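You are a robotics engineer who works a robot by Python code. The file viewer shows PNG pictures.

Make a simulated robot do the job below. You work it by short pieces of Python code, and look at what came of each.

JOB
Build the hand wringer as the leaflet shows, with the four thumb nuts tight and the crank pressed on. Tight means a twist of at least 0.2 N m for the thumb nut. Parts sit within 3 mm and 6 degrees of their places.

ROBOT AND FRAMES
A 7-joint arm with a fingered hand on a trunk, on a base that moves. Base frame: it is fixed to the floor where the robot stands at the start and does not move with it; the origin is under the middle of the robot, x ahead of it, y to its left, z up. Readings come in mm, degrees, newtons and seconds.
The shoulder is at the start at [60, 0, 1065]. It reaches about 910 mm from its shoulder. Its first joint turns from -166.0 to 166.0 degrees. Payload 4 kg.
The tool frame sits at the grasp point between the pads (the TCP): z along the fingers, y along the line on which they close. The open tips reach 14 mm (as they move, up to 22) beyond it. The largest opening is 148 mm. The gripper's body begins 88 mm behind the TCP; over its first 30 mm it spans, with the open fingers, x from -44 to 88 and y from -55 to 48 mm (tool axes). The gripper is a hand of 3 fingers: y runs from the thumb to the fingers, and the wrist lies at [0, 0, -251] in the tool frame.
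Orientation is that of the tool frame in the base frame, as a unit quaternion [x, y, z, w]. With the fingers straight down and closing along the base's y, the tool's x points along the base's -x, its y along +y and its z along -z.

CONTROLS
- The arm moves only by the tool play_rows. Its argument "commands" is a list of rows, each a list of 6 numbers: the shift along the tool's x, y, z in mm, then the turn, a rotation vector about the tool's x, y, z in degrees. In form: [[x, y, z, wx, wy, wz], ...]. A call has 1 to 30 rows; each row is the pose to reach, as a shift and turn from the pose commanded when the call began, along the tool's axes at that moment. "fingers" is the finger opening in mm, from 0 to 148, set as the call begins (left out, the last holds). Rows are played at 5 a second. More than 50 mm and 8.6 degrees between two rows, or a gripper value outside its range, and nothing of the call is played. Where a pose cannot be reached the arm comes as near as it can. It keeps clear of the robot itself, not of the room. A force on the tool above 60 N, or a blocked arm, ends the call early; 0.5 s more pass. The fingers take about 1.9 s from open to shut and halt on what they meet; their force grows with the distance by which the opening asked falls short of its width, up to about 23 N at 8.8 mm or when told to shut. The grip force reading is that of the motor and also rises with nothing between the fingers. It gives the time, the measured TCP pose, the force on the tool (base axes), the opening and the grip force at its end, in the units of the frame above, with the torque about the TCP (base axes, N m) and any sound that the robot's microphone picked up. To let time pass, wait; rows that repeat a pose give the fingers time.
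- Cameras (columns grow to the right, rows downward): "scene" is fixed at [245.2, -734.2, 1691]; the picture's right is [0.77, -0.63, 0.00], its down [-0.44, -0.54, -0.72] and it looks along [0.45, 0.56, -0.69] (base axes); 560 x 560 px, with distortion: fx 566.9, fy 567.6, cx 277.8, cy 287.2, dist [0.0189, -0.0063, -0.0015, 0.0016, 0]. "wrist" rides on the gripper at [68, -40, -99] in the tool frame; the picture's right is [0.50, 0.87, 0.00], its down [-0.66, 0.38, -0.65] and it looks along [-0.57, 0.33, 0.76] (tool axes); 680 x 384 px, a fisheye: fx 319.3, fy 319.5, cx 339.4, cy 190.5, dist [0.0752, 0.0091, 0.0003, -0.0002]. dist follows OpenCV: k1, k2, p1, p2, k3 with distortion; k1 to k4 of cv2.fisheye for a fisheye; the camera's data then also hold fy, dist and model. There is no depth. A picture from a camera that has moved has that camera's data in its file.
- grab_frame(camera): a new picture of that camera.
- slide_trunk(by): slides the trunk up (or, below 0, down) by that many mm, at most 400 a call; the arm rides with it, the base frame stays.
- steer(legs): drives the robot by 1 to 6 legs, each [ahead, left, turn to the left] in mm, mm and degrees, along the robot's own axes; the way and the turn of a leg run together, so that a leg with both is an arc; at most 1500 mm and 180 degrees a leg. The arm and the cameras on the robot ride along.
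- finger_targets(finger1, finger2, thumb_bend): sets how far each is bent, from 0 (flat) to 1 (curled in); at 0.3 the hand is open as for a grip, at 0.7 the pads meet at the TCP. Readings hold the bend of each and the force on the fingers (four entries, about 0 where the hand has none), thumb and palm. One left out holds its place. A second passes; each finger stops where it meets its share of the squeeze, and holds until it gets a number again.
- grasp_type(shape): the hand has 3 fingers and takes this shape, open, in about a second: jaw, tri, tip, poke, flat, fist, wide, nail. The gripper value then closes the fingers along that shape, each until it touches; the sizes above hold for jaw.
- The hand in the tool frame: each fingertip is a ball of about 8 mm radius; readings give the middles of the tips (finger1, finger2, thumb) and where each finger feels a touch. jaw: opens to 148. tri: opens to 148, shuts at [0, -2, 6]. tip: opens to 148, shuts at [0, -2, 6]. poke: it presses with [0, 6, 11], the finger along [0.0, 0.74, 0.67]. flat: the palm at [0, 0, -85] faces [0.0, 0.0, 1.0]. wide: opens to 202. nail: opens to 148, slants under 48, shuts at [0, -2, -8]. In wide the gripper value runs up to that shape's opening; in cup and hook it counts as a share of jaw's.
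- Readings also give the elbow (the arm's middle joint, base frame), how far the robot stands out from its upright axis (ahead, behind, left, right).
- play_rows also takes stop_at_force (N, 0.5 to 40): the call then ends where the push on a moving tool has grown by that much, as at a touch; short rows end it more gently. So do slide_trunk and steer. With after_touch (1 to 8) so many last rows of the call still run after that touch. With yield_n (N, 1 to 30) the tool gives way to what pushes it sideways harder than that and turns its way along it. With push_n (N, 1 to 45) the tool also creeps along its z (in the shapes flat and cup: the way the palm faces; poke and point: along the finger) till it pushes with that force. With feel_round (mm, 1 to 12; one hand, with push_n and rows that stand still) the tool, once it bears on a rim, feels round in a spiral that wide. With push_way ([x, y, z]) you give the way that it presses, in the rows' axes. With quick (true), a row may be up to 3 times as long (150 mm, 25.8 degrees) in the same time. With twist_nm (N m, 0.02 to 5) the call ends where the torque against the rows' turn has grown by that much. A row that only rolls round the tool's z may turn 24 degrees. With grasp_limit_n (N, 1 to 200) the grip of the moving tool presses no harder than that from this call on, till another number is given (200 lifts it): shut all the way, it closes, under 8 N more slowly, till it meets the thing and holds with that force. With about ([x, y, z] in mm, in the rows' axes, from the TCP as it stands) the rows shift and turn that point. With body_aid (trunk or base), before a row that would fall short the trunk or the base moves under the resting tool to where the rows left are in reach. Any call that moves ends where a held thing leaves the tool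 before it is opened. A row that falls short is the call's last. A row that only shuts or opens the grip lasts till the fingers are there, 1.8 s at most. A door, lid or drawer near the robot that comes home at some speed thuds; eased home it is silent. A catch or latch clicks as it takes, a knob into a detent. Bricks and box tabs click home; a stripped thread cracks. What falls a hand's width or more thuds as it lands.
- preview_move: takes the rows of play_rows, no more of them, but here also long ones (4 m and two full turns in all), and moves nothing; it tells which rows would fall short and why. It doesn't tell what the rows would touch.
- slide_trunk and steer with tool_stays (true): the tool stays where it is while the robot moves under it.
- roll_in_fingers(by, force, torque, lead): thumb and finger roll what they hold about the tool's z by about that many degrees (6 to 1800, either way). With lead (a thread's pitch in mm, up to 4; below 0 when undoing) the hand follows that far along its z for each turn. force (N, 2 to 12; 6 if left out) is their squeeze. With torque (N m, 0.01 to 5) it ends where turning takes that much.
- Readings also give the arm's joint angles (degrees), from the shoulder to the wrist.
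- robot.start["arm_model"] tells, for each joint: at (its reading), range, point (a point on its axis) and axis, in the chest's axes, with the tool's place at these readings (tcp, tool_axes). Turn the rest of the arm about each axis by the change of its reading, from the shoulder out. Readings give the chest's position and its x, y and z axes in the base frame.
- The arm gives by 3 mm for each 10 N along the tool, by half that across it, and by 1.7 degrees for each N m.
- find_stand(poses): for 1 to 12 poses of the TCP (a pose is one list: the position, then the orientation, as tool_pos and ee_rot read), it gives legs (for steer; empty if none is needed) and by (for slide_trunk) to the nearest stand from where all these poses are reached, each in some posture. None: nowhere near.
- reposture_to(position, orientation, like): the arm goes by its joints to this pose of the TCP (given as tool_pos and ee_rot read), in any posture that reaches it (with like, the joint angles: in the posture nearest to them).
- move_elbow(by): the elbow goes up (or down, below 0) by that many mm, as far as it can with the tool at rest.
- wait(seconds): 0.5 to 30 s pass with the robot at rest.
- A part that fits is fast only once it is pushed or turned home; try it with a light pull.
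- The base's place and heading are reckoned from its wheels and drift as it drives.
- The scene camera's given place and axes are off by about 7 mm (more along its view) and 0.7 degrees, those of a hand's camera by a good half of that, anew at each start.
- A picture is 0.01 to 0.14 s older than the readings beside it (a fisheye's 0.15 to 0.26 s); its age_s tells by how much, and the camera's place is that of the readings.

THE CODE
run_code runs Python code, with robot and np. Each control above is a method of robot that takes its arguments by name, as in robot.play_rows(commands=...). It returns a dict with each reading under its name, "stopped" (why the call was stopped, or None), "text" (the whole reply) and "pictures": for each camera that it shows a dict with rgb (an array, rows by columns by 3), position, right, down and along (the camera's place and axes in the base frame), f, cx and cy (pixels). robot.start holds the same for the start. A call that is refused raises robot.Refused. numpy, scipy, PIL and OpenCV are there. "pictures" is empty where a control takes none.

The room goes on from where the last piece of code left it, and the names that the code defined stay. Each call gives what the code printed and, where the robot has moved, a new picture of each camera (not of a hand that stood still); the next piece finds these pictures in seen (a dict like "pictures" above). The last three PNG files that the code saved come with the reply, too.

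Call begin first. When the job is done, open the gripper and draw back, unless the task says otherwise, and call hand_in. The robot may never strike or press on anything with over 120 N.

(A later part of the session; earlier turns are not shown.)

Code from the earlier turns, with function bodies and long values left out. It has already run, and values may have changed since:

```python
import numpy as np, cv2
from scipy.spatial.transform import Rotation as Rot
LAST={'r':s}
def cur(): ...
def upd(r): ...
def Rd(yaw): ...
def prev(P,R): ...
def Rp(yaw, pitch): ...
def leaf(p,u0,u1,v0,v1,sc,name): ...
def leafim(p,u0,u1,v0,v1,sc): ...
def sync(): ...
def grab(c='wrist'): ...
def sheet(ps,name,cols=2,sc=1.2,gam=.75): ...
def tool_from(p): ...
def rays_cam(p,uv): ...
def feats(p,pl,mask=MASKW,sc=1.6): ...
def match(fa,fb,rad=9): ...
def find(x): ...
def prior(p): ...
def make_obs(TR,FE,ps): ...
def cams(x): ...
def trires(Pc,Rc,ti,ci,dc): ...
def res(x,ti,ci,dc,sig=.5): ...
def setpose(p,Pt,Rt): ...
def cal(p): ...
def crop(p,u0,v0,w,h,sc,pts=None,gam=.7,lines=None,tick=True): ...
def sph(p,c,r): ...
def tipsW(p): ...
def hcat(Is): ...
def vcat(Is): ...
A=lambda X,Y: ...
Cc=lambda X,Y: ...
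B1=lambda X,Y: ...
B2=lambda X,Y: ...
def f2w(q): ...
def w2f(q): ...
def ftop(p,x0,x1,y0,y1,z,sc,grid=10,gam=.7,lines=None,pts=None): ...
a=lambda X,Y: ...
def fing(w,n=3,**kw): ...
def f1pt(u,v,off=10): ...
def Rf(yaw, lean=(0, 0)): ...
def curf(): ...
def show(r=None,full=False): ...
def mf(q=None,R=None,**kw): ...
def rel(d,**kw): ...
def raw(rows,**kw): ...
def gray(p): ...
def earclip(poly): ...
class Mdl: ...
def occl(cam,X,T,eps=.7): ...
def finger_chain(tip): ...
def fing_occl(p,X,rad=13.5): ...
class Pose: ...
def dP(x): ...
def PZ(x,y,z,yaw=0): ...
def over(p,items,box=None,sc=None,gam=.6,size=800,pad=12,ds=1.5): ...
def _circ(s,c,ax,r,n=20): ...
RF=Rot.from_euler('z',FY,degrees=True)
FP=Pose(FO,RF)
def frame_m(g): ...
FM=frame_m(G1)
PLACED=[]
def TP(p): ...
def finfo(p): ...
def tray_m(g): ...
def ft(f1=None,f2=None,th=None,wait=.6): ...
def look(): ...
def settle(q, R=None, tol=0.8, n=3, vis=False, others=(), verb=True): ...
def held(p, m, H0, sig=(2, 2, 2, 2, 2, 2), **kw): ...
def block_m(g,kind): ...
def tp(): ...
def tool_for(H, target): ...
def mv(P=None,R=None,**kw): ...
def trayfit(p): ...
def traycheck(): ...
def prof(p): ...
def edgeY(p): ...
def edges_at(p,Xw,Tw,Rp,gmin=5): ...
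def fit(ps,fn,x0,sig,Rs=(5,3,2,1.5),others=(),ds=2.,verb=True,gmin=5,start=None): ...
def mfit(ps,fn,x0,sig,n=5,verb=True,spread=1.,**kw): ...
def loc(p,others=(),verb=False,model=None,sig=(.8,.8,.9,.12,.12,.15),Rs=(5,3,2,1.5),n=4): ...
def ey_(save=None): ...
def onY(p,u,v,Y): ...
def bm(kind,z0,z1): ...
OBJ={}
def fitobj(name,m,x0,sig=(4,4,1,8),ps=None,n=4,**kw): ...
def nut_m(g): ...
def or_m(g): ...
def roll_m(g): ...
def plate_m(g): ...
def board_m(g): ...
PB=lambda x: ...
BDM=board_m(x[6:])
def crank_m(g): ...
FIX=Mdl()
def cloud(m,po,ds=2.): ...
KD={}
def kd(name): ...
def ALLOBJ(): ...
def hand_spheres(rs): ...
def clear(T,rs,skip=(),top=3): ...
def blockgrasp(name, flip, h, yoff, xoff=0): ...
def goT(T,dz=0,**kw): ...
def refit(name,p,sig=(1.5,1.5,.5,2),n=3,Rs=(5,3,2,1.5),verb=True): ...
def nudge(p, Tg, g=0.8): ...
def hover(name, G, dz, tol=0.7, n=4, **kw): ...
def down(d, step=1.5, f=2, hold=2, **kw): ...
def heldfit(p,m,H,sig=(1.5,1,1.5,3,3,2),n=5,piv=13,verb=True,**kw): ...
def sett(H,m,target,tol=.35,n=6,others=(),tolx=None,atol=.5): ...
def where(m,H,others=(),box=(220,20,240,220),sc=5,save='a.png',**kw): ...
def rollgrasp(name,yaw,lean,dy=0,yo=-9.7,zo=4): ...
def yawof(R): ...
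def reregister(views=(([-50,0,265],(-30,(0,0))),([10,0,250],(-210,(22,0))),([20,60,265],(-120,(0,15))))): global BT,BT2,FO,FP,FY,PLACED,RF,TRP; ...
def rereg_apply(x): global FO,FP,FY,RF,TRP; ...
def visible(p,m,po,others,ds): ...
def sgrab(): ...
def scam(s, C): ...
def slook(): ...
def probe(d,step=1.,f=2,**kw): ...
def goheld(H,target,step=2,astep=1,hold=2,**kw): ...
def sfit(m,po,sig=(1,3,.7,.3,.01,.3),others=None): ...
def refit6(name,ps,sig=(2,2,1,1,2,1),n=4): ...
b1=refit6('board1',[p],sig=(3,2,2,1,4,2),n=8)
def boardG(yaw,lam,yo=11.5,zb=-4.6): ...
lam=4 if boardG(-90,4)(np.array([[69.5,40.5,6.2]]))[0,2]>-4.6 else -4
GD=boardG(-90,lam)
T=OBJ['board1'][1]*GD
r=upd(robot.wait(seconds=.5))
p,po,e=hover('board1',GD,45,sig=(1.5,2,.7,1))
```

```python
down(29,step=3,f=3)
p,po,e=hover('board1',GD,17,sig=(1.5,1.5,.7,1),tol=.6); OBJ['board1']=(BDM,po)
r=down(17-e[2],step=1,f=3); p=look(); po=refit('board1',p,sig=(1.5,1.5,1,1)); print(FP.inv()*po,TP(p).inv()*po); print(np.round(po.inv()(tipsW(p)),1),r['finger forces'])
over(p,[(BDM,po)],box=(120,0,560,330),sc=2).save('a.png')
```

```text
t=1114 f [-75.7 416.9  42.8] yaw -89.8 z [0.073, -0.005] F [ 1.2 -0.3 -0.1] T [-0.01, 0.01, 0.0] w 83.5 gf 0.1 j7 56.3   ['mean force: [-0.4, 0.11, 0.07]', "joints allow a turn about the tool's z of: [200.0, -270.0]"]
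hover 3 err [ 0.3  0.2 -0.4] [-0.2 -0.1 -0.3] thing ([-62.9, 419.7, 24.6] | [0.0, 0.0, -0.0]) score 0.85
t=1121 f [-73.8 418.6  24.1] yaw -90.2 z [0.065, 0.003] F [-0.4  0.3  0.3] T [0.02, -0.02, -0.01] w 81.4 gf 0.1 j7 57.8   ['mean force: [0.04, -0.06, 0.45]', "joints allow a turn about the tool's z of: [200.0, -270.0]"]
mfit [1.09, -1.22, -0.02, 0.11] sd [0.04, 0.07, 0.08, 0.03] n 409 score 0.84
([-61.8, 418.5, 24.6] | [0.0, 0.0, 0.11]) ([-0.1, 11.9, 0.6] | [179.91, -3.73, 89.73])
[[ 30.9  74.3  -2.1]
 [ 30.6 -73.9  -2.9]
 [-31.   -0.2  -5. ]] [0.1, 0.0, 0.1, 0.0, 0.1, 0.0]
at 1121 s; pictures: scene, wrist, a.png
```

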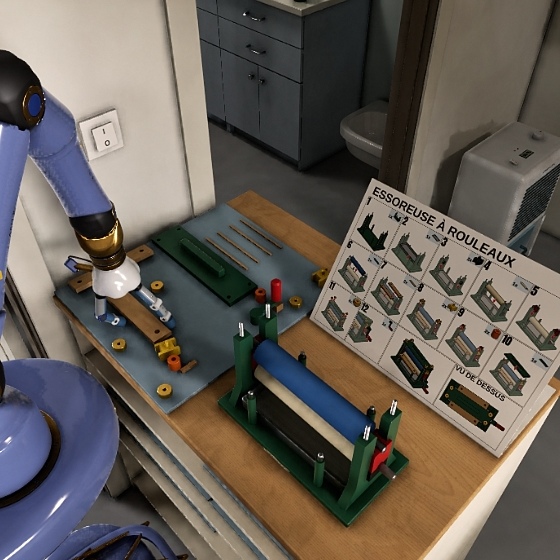

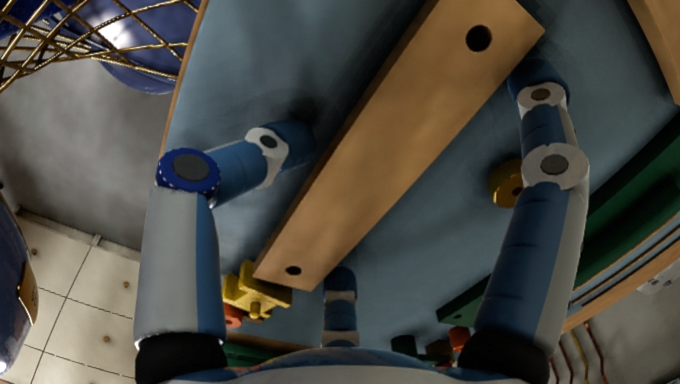

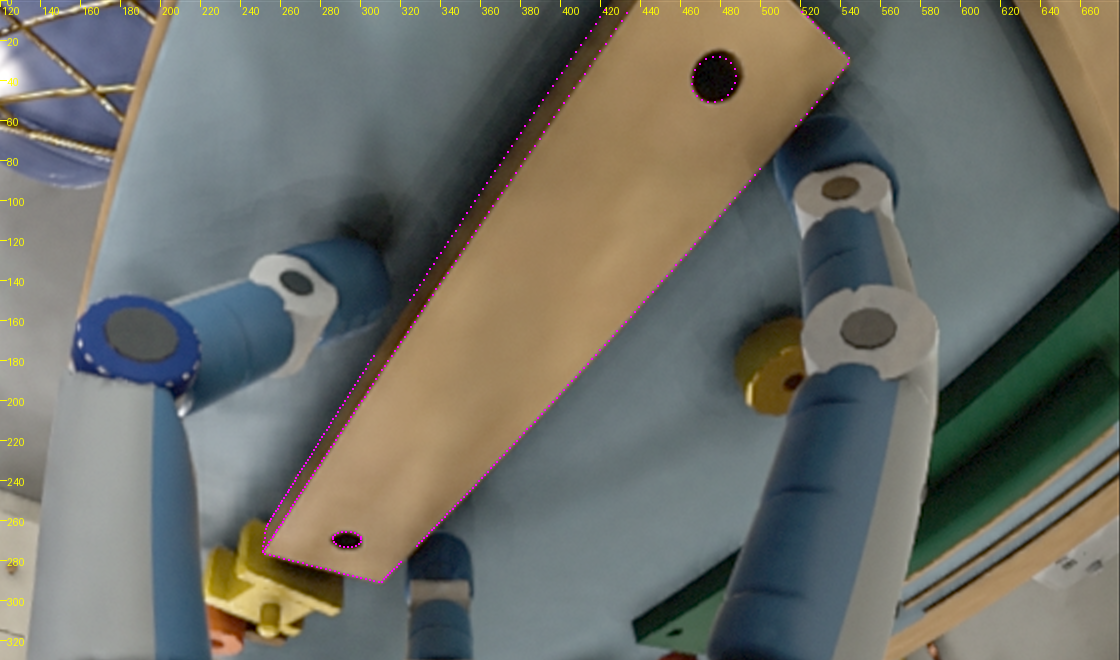

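```python
H0=TP(p).inv()*po
ft(.305,.305,.645)
ft(.31,.31,.70)
r=down(-30,step=2,f=None); print(r['finger forces'],r['fingertips'])
p=look(); H=heldfit(p,BDM,H0,sig=(2,1.5,1.5,1,3,1),piv=0,n=8); print(H0,H)
over(p,[(BDM,TP(p)*H)],box=(200,0,400,320),sc=3).save('a.png')
```

```text
tips [[71.2, 41.1, 4.5], [-70.8, 41.5, 5.9], [1.0, -18.9, 5.6]] ff [0.0, 0.0, 0.0, 0.0, 0.0, 0.0] None 
tips [[69.3, 40.9, 6.6], [-70.3, 40.5, 6.4], [0.2, -9.9, 6.6]] ff [7.7, 7.6, 0.1, 0.0, 14.2, 0.1] [[69.3, 35.8, 1.7], [-69.3, 34.7, 1.0], [0.1, -4.5, 6.3]] 
t=1128 f [-75.4 418.2  55. ] yaw -90.2 z [0.065, 0.003] F [0.1 0.3 0.6] T [0.0, -0.03, -0.01] w 71.1 gf 14.3 j7 54.2   ['mean force: [-0.23, -0.27, -0.52]', 'touch: [[69.1, 35.3, 2.0], [-69.9, 34.4, 1.4], [-0.1, -5.5, 7.1]]', "joints allow a turn about the tool's z of: [200.0, -270.0]"]
[7.1, 7.1, 0.0, 0.0, 14.3, 0.0] [[69.3, 40.9, 6.6], [-70.3, 39.7, 6.1], [0.2, -9.9, 6.6]]
mfit [3.2, -0.39, 0.12, 0.07, -1.8, -0.95] sd [0.08, 0.08, 0.14, 0.11, 0.19, 0.06] n 417 score 0.85
([-0.1, 11.9, 0.6] | [179.91, -3.73, 89.73]) ([-0.5, 15.1, 0.6] | [179.93, -1.93, 90.68])
at 1128 s; pictures: scene, wrist, a.png
```

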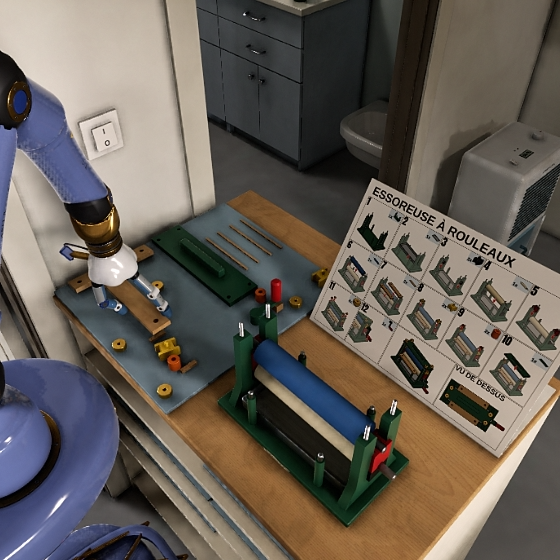

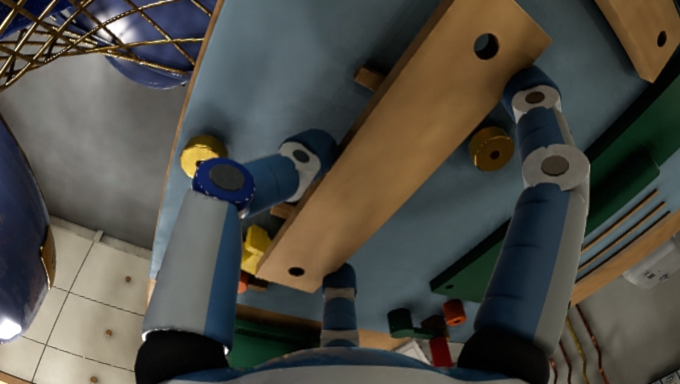

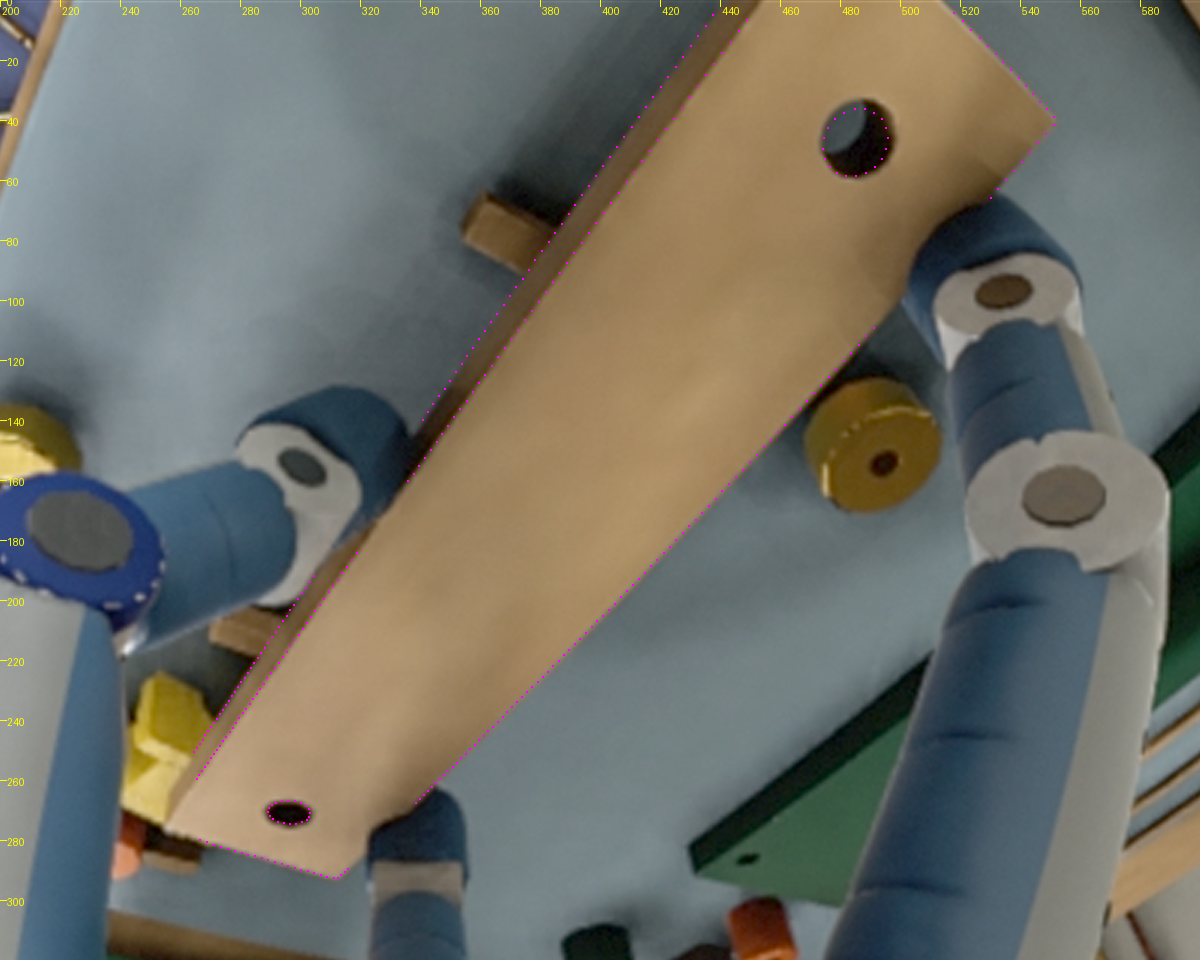

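```python
def board_m2(g):
    a,b,t,hr,hy=g; m=Mdl(); m.box(-a,a,-b,b,-t,0)
    for u in(-1,1): m.circ((0,hy*u,0),2,hr)
    return m
x=fit([p],lambda x:(board_m2(x[6:]),TP(p)*H*dP(x[:6])),np.r_[np.zeros(6),20.1,93.9,9,4.4,75],[1,1,1,1,2,1,.3,.5,1.5,.4,.1],ds=.8,gmin=3,Rs=(3,2,1.5,1.2))
BDG2=x[6:]; BDM=board_m2(BDG2); H=H*dP(x[:6]); print(H); OBJ['board2']=(BDM,OBJ['board2'][1]); del OBJ['board1']; KD.clear()
mf([-80,400,240],step=25,quiet=True)
q,Rq=tool_for(H,PZ(-66,0,240)); mf(q,Rq,step=30,quiet=True)
goheld(H,PZ(-64,0,165),step=10,hold=3)
p=where(BDM,H,save=None)
goheld(H,PZ(-63,0,122),step=3,hold=3,stop_at_force=3); show()
p=where(BDM,H,box=(200,0,400,320),sc=3)
```

```text
fit [-0.24, 0.51, 0.39, -0.11, -0.06, -0.04, 20.01, 93.33, 9.46, 4.74, 75.04] sd [0.16, 0.13, 0.26, 0.12, 0.48, 0.06, 0.11, 0.17, 0.27, 0.07, 0.1] n 605 / 605 score 0.88
([-0.0, 14.9, 0.2] | [179.82, -1.88, 90.72])
held at ([-62.7, 2.0, 163.7] | [-0.05, -0.08, -0.04]) [-0.3, -0.5, -0.8, 0.1, 0.1, -0.1]
t=1140 f [-79.1  -0.  122.7] yaw -89.4 z [0.031, 0.008] F [ 0.1 -0.3 -0.3] T [0.01, 0.02, 0.01] w 70.7 gf 14.3 j7 -42.8   ['mean force: [0.16, -0.16, -0.61]', 'touch: [[68.8, 34.9, 3.4], [-69.6, 34.0, 1.7], [-0.7, -5.3, 7.0]]', "joints allow a turn about the tool's z of: [260.0, -190.0]"]
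held at ([-62.9, 1.1, 120.3] | [0.23, 0.1, 0.14]) [0.1, 0.0, -2.3, -0.0, -0.0, 0.2]
at 1140 s; pictures: scene, wrist, a.png
```

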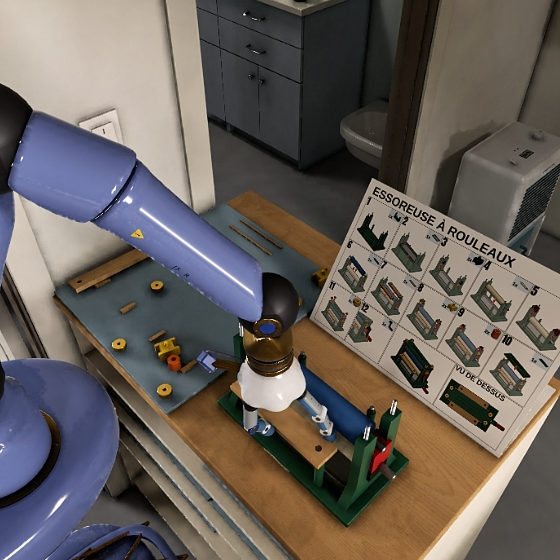

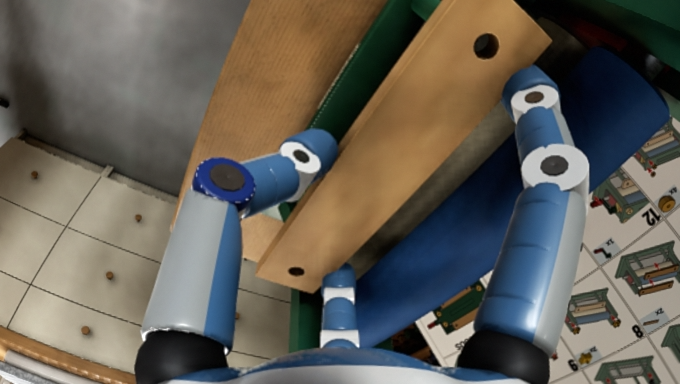

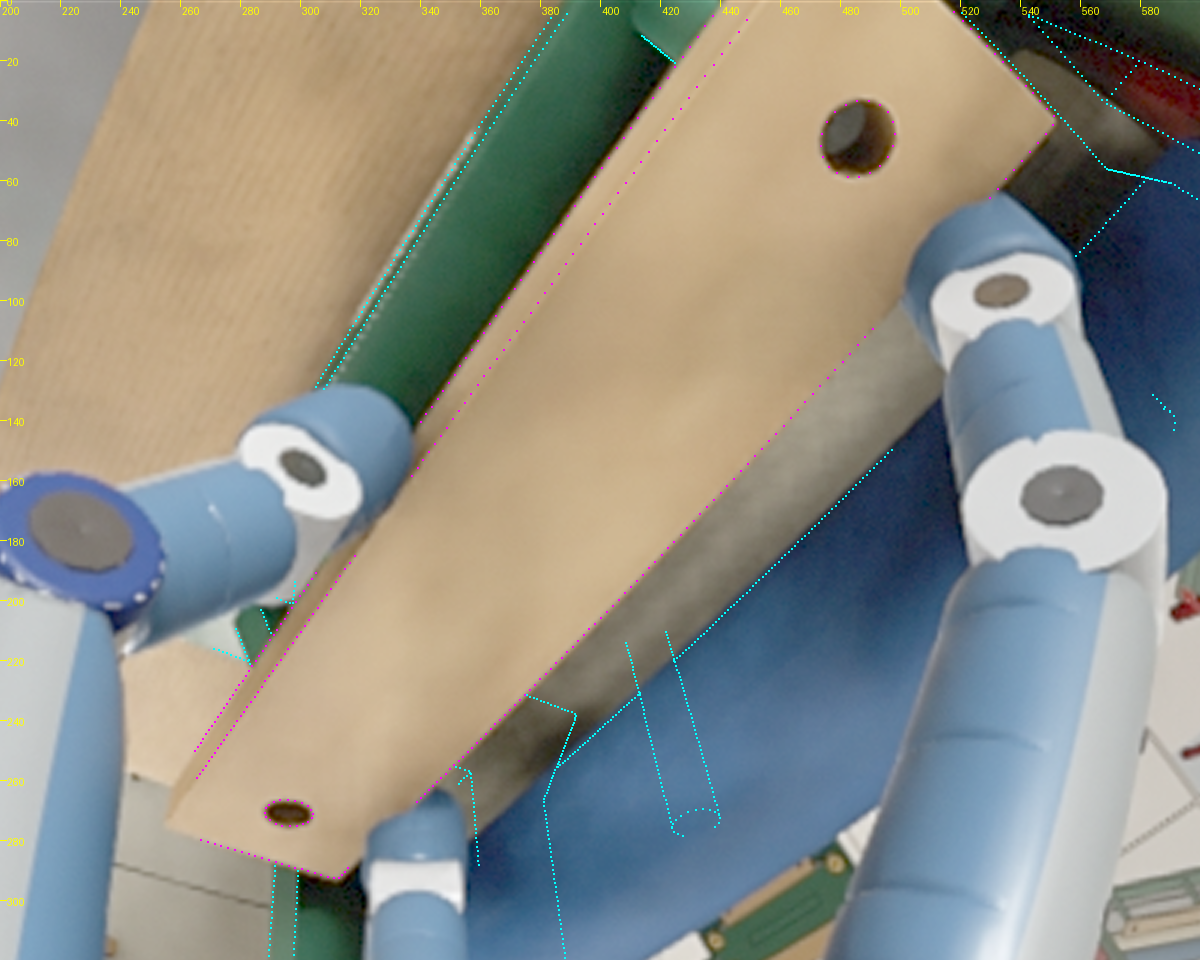

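```python
goheld(H,PZ(-59,0,112),step=1,hold=2,stop_at_force=3); show(); print(LAST['r']['finger forces'])
p=sett(H,BDM,PZ(-58,0,110),tol=.5,atol=.3,n=5); print(np.round(p['sd'],2),FP.inv()*TP(look())*H,LAST['r']['finger forces'],LAST['r'].get('touch'))
over(p,[(BDM,TP(p)*H),(FM,FP)],box=(200,0,400,320),sc=3,gam=.5).save('a.png')
s,po=sfit(BDM,TP(p)*H,sig=(1.5,1.5,.7,.3,.3,.5))
over(s,[(BDM,po),(FM,FP)],box=(220,360,160,140),sc=6).save('b.png')
```

```text
t=1143 f [-72.9   1.4 111. ] yaw -89.2 z [0.035, 0.0] F [-0.1  0.  -0.9] T [0.01, 0.03, 0.01] w 70.7 gf 14.1 j7 -42.6   ['mean force: [0.22, 0.13, -0.41]', 'touch: [[69.4, 35.1, 3.1], [-70.2, 34.0, 2.4], [-0.1, -5.3, 7.5]]', "joints allow a turn about the tool's z of: [260.0, -190.0]"]
[7.0, 6.8, 0.1, 0.0, 13.8, 0.0]
sett 1 ([-58.0, 0.1, 109.7] | [0.02, 0.0, 0.08]) [-0.2, 0.0, -1.9, 0.1, 0.1, 0.0]
[0.1 0.2 0.4 0.1 0.1 0.1] ([-57.8, 0.1, 111.6] | [-0.07, -0.13, 0.06]) [7.0, 6.8, 0.0, 0.0, 13.7, 0.0] [[68.9, 35.0, 3.6], [-70.8, 34.1, 2.0], [-0.2, -5.4, 7.4]]
mfit [0.39, 0.03, -0.2, -0.16, -0.06, -0.17] sd [0.28, 0.28, 0.62, 0.2, 0.27, 0.12] n 508 score 0.64
scene ([-57.6, 0.1, 109.5] | [-0.14, -0.06, -0.09])
at 1144 s; pictures: scene, wrist, a.png, b.png
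```

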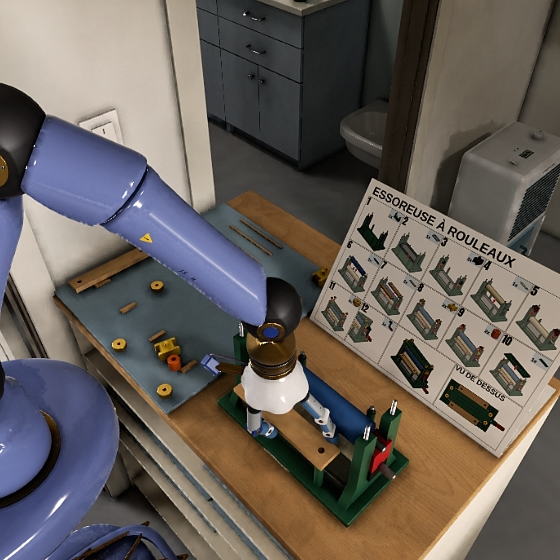

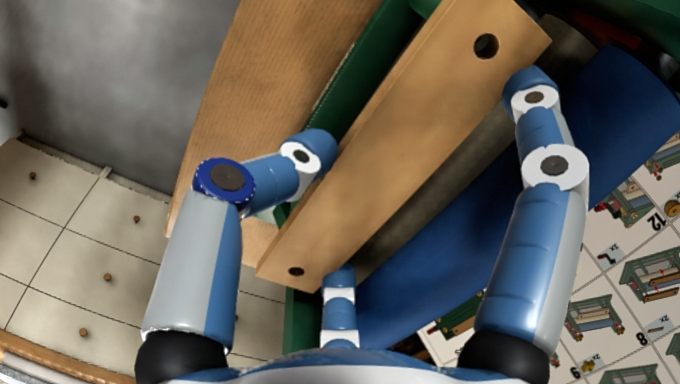

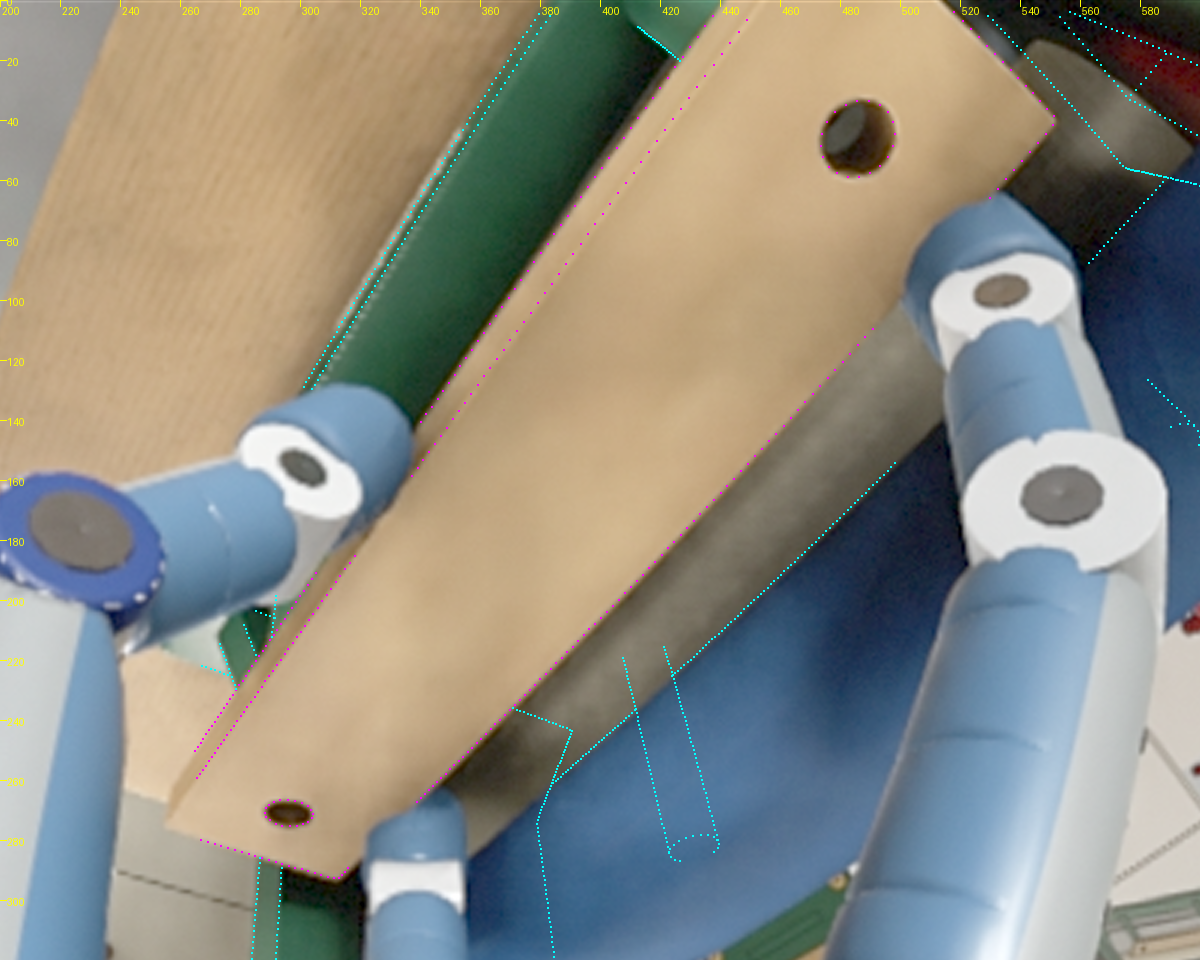

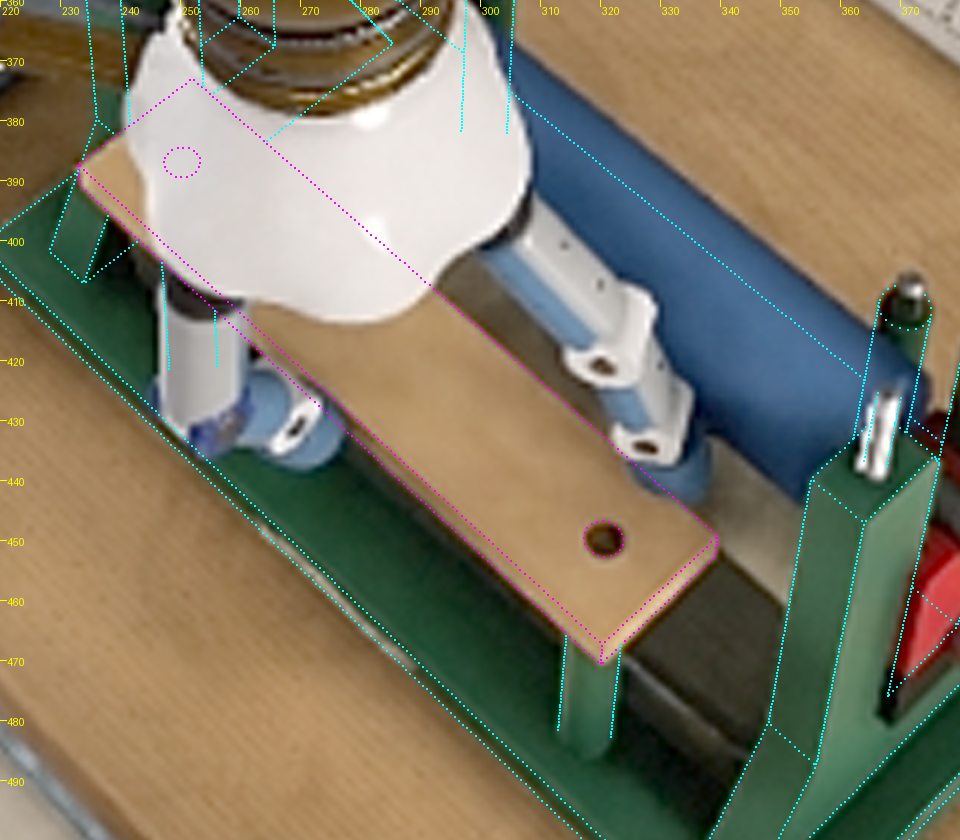

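```python
r=down(18,step=.7,f=3); print(r['finger forces'],r.get('touch'))
p=look(); H2=heldfit(p,BDM,H,sig=(1,1,1,1,3,1),piv=0,n=4); print(H2)
p=where(BDM,H2,box=(200,0,400,320),sc=3)
s,po=sfit(BDM,TP(p)*H2,sig=(1.5,1.5,.7,.3,.3,.5))
over(s,[(BDM,po)],box=(220,360,160,140),sc=6).save('b.png')
```

```text
t=1149 f [-72.7  -0.6  95.5] yaw -89.2 z [0.035, 0.0] F [ 0.  -1.1  0.2] T [0.02, 0.0, 0.0] w 70.9 gf 14.3 j7 -43.2 | stop: stopped in row 25: the force on the tool changed by as much as was asked; the commanded pose now lies on the row's line, as far along as the tool got ['touch: [[68.8, 34.1, 2.9], [-69.8, 33.9, 3.1], [-0.6, -5.6, 6.9]]', "joints allow a turn about the tool's z of: [260.0, -190.0]", "stopped in row 25: the force on the tool changed by as much as was asked; the commanded pose now lies on the row's line, as far along as the tool got"]
[7.4, 7.0, 0.1, 0.0, 14.7, 0.1] [[68.8, 34.1, 2.9], [-69.8, 33.9, 3.1], [-0.6, -5.6, 6.9]]
mfit [-0.48, -0.21, 0.41, -0.01, -0.27, -0.03] sd [0.07, 0.07, 0.14, 0.1, 0.22, 0.05] n 412 score 0.81
([-0.2, 14.4, -0.2] | [179.81, -1.61, 90.75])
held at ([-57.8, -0.2, 94.7] | [-0.04, -0.27, 0.03]) [0.3, 0.1, -1.9, 0.1, 0.1, -0.0]
mfit [0.54, 0.12, -0.12, -0.23, -0.1, -0.21] sd [0.28, 0.28, 0.63, 0.21, 0.27, 0.12] n 508 score 0.61
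scene ([-57.2, -0.0, 94.6] | [-0.27, -0.37, -0.18])
at 1149 s; pictures: scene, wrist, a.png, b.png
```

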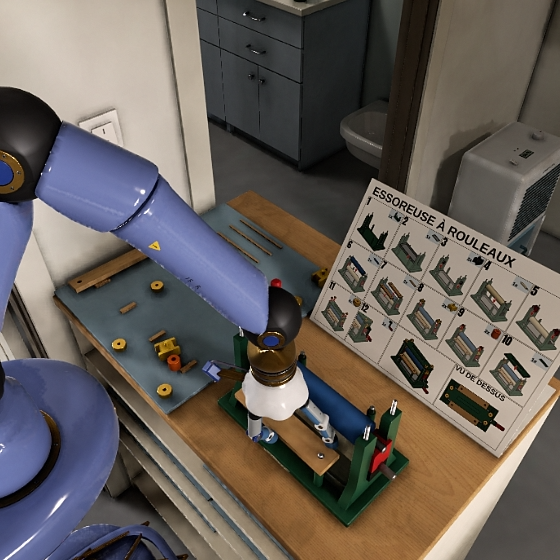

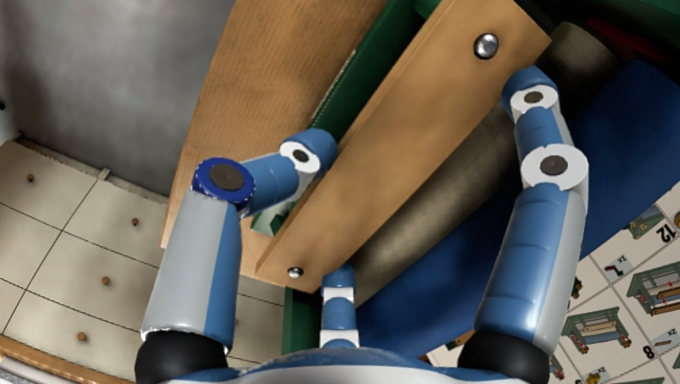

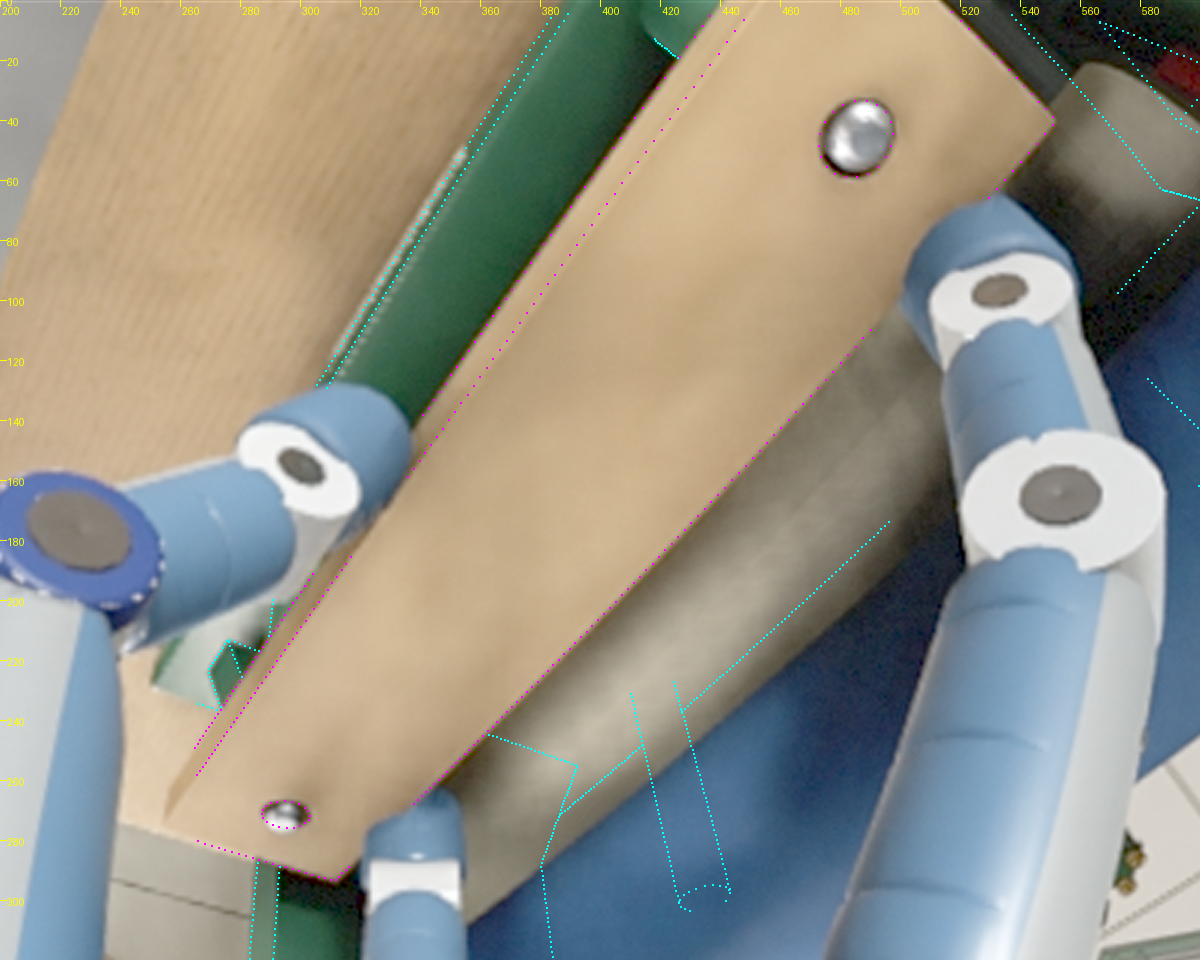

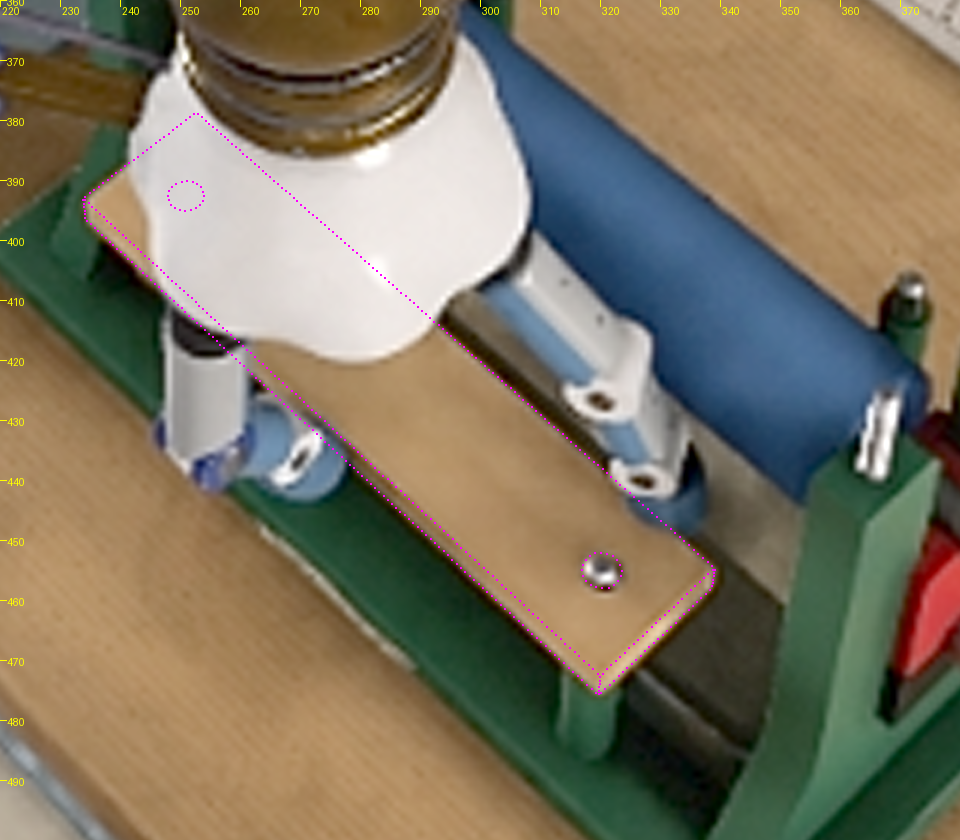

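```python
ft(None,None,.58); ft(.27,.27,None,wait=.5)
r=probe([0,0,17],step=1,f=4); print(r['finger forces'],r.get('touch'))
if r['stopped'] and 'held' in str(r['stopped']): r=probe([0,0,112-curf()[2]],step=1,f=4)
print(curf())
s,po=sfit(BDM,FP*PZ(-58,0,94.7),sig=(1.5,1.5,1.5,.5,2,.5))
```

```text
tips [[70.4, 40.3, 7.3], [-69.3, 39.7, 6.1], [-0.1, -31.8, 5.5]] ff [1.5, 0.1, 0.0, 0.0, 0.1, 0.0] [[69.3, 33.6, 1.1], None, None] 
tips [[72.1, 42.2, 5.3], [-72.1, 41.8, 5.7], [0.2, -30.9, 4.2]] ff [0.1, 0.1, 0.1, 0.0, 0.0, 0.1] None 
t=1157 f [-72.   -1.4 113.4] yaw -89.2 z [0.037, 0.002] F [-0.5 -0.8  0.1] T [-0.02, 0.0, -0.02] w 88.6 gf 0.0 j7 -42.7   ["joints allow a turn about the tool's z of: [260.0, -190.0]"]
[0.0, 0.2, 0.0, 0.0, 0.0, 0.0] None
[-72.   -1.4 113.4]
mfit [-0.7, 0.52, -0.44, -0.34, -0.04, -0.11] sd [0.47, 0.45, 1.08, 0.26, 0.61, 0.13] n 508 score 0.67
scene ([-58.7, 0.5, 94.3] | [-0.34, -0.04, -0.11])
at 1157 s; pictures: scene, wrist
```

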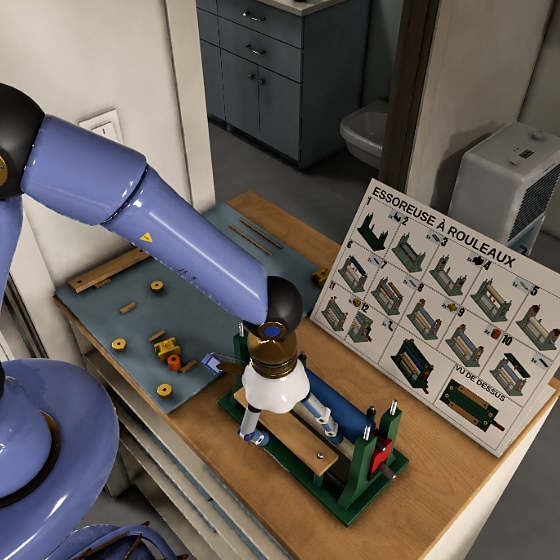

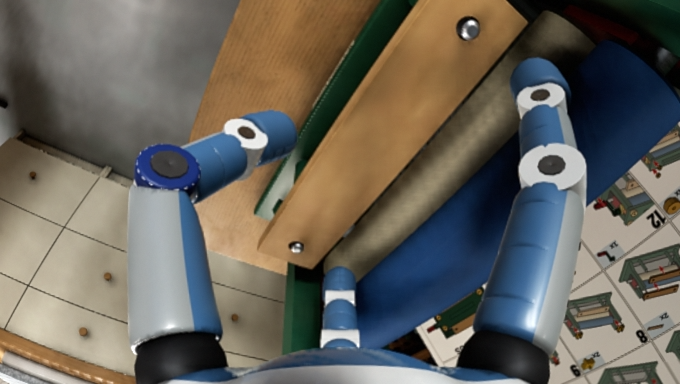

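```python
PLACED.append((BDM,FP*PZ(-58.2,0.2,94.7)))
probe([-10,0,4],f=4); mf([-85,0,250],step=15,quiet=True)
mf([-60,380,230],Rf(0),quiet=True)
for b in (.75,.85,.95):
    ft(.56,.56,b,wait=1.2)
r=mf([-62,490,130],Rf(0,(0,15)),hold=3); p=look(); print([np.round(w2f(t)) for t in tipsW(p)],r['elbow'])
b2=refit6('board2',[p]); over(p,[(BDM,b2),(FIX,FP)],box=(0,0,680,384),sc=2).save('a.png')
```

```text
t=1160 f [-80.6  -0.3 116.9] yaw -89.2 z [0.037, 0.002] F [ 0.4  0.2 -0.3] T [-0.01, 0.0, -0.01] w 88.6 gf 0.1 j7 -43.3   ["joints allow a turn about the tool's z of: [270.0, -190.0]"]
tips [[30.0, 16.7, 6.3], [-28.7, 16.4, 6.0], [0.2, 5.0, -4.2]] ff [0.0, 0.0, 0.0, 0.0, 0.1, 0.1] None 
tips [[30.0, 16.7, 6.3], [-28.7, 16.4, 6.0], [0.1, 16.9, -21.9]] ff [0.0, 0.0, 0.0, 0.0, 0.0, 0.1] None 
tips [[30.0, 16.7, 6.3], [-28.7, 16.4, 6.0], [0.3, 26.3, -29.7]] ff [0.1, 0.0, 0.1, 0.1, 0.0, 0.0] None 
t=1174 f [-65.7 491.7 133.4] yaw -0.2 z [-0.002, 0.252] F [-0.7  0.2  0.5] T [-0.01, 0.01, -0.04] w 31.9 gf 0.1 j7 -61.2   ['mean force: [0.13, 0.39, -0.4]', "joints allow a turn about the tool's z of: [280.0, -170.0]"]
[array([-96., 510., 132.]), array([-37., 509., 132.]), array([-66., 510., 169.])] [343.7, -121.3, 1450.1]
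mfit [-1.71, 0.41, 2.08, -0.56, 0.01, -0.71] sd [0.42, 0.11, 0.42, 0.23, 0.26, 0.23] n 469 score 0.69
board2 ([-23.0, 570.7, 22.0] | [-0.55, 9.83, 87.06])
at 1174 s; pictures: scene, wrist, a.png
```

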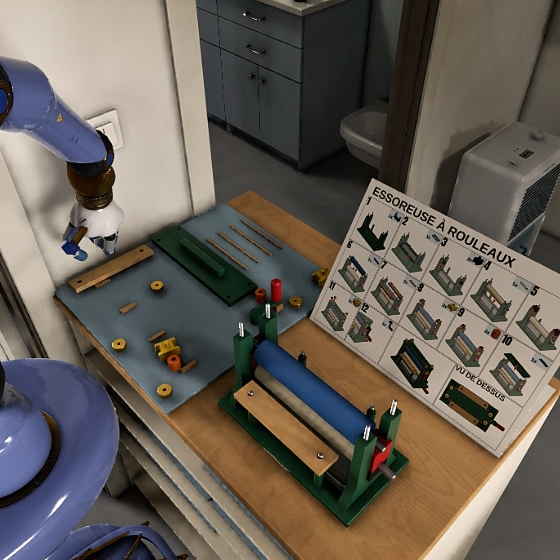

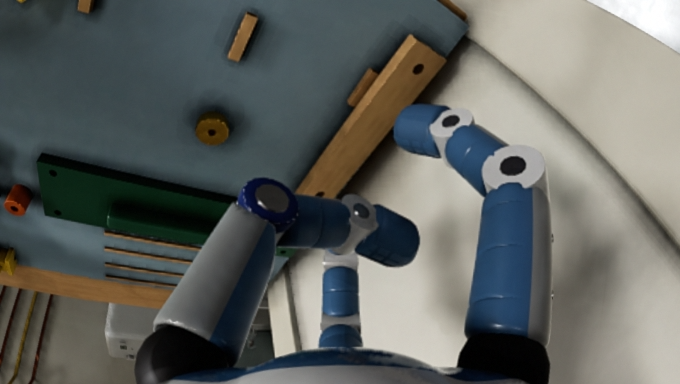

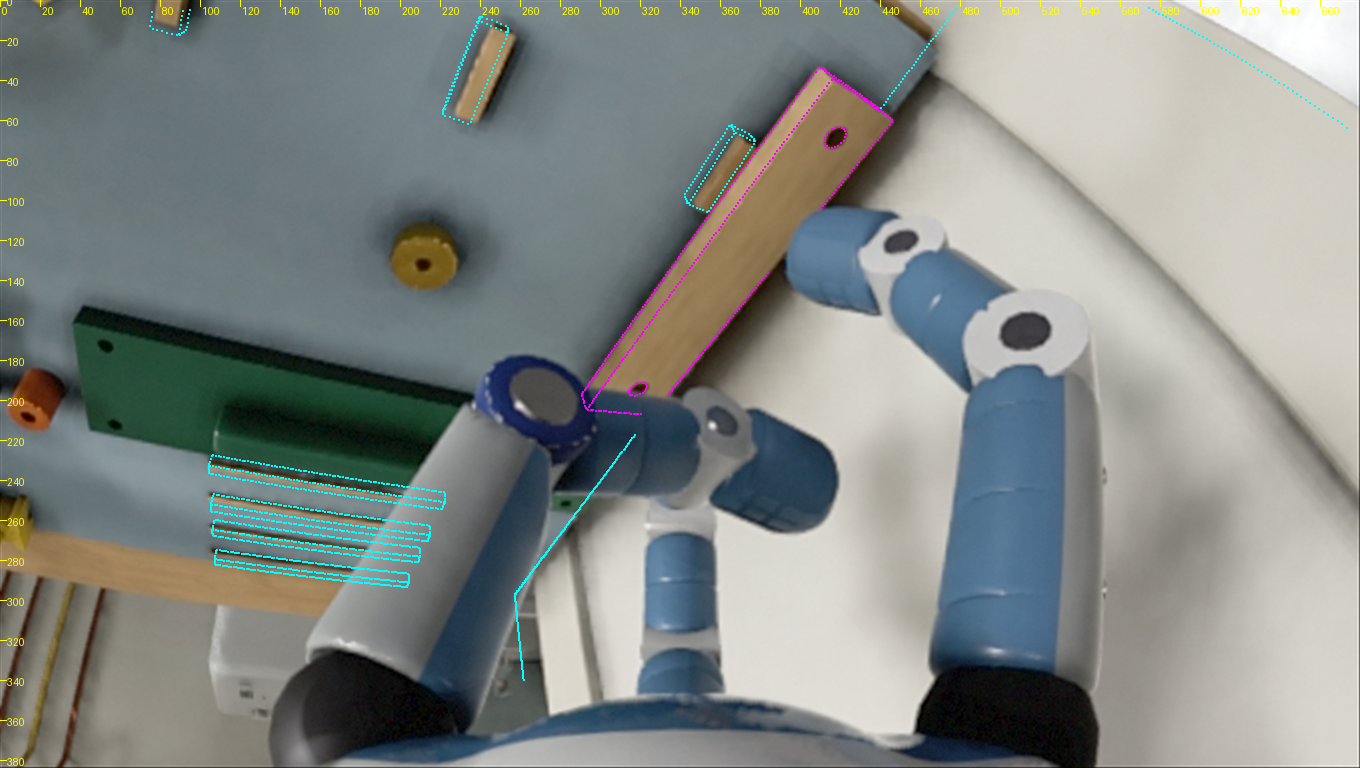

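```python
OBJ['board2']=(BDM,b2); KD.clear()
ft(None,None,.86,wait=.6)
Rg=Rf(-2.5,(0,16)); tipm=np.array([0,16.6,6.2])
q=np.array([-62,569,45])-RF.inv().apply(Rg.apply(tipm)); print(q,clear(Pose(f2w(q-[0,0,14]),Rg),(34,34,8),top=4))
mf(q+[0,-25,25],Rg,step=10,quiet=True); r=mf(q,Rg,step=3,hold=2,stop_at_force=3)
p=settle(q,Rg,n=2); print([np.round(w2f(t),1) for t in tipsW(p)])
r=down(20,step=.8,f=2.5); p=look(); print([np.round(w2f(t),1) for t in tipsW(p)],r['finger forces']); b2=refit6('board2',[p])
```

```text
tips [[30.0, 16.7, 6.3], [-28.7, 16.4, 6.0], [-0.2, 18.3, -20.3]] ff [0.0, 0.1, 0.0, 0.0, 0.0, 0.0] None 
[-62.7 551.3  46.4] [(-1.6, 'board2', 'f3.2'), (0.9, 'fix', 'f3.2'), (75.3, 'nut3', 'f3.0'), (inf, 'crank', 'f1.0')]
t=1181 f [-63.3 552.1  46.5] yaw -2.8 z [-0.001, 0.278] F [ 0.2  0.6 -0.1] T [-0.02, -0.05, 0.03] w 24.6 gf 0.1 j7 -52.3   ['mean force: [0.14, 0.15, -0.04]', "joints allow a turn about the tool's z of: [280.0, -180.0]"]
settle 2 err [-0.8  0.6 -0.2] [-0.23, 0.23, 0.43]
[array([-91.3, 569.6,  45.2]), array([-32.6, 567.2,  45.1]), array([-61.3, 562.2,  74.1])]
t=1188 f [-62.5 552.   32.8] yaw -2.1 z [0.005, 0.274] F [0.6 1.3 2.6] T [0.03, -0.01, 0.02] w 25.7 gf 0.8 j7 -52.3 | stop: stopped in row 19: the force on the tool changed by as much as was asked; the commanded pose now lies on the row's line, as far along as the tool got ['touch: [-, [-32.3, 12.2, 15.0], -]', "joints allow a turn about the tool's z of: [280.0, -180.0]", "stopped in row 19: the force on the tool changed by as much as was asked; the commanded pose now lies on the row's line, as far along as the tool got"]
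[array([-90.8, 571.3,  31.5]), array([-31.6, 568.7,  31.4]), array([-61.8, 563.4,  60.6])] [0.0, 1.9, 0.1, 0.1, 0.0, 0.0]
mfit [-0.4, 0.81, -0.1, 0.46, 0.98, 0.6] sd [0.22, 0.08, 0.19, 0.1, 0.19, 0.11] n 429 score 0.56
board2 ([-23.9, 570.3, 22.0] | [0.02, 10.81, 87.66])
at 1188 s; pictures: scene, wrist
```

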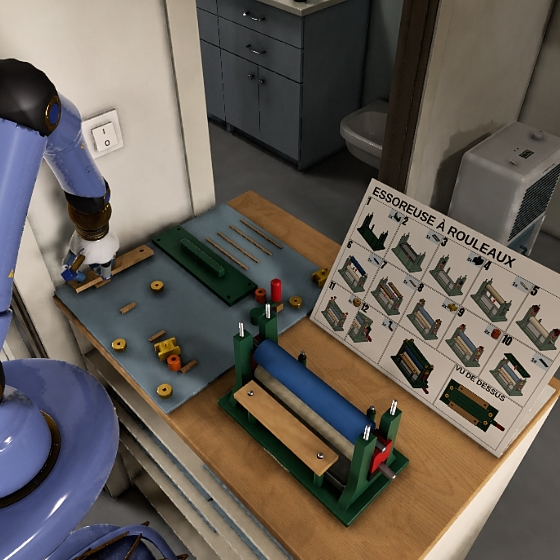

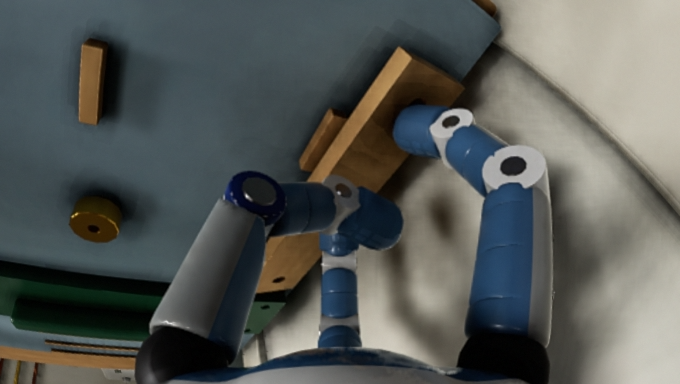

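```python
def drag(d,n,push=5,lead=3,**kw):
    Rc=cur()[1]; v=Rc.inv().apply(RF.apply(np.array(d,float))); way=Rc.inv().apply([0,0,-1.])
    rows=[np.zeros(6)]*lead+[np.r_[v*(j+1)/n,0,0,0] for j in range(n)]
    r=raw(rows,push_n=push,push_way=[float(a) for a in way],**kw); show(); print(r['finger forces']); return r
r=drag([-1,-24,0],24); p=look(); print([np.round(w2f(t),1) for t in tipsW(p)])
OBJ['board2']=(BDM,FP*PZ(-24.5,547,24,87.7)); b2=refit6('board2',[p],sig=(3,3,2,2,5,2),n=10)
over(p,[(BDM,b2)],box=(120,0,480,330),sc=2.2).save('a.png')
```

```text
t=1194 f [-64.9 526.8  30.5] yaw -2.1 z [0.003, 0.272] F [-0.2 -0.3 -0.2] T [0.0, 0.01, 0.04] w 20.7 gf 0.1 j7 -54.9   ["joints allow a turn about the tool's z of: [280.0, -180.0]"]
[0.0, 0.0, 0.0, 0.0, 0.1, 0.0]
[array([-87.8, 552.9,  32.2]), array([-34.2, 544.4,  29.6]), array([-63.7, 538.9,  56.8])]
mfit [3.96, 1.29, 2.25, 3.45, -0.92, -0.26] sd [0.36, 0.18, 0.4, 0.19, 0.4, 0.19] n 408 score 0.19
board2 ([-25.6, 551.0, 26.2] | [3.45, -0.91, 87.42])
at 1194 s; pictures: scene, wrist, a.png
```

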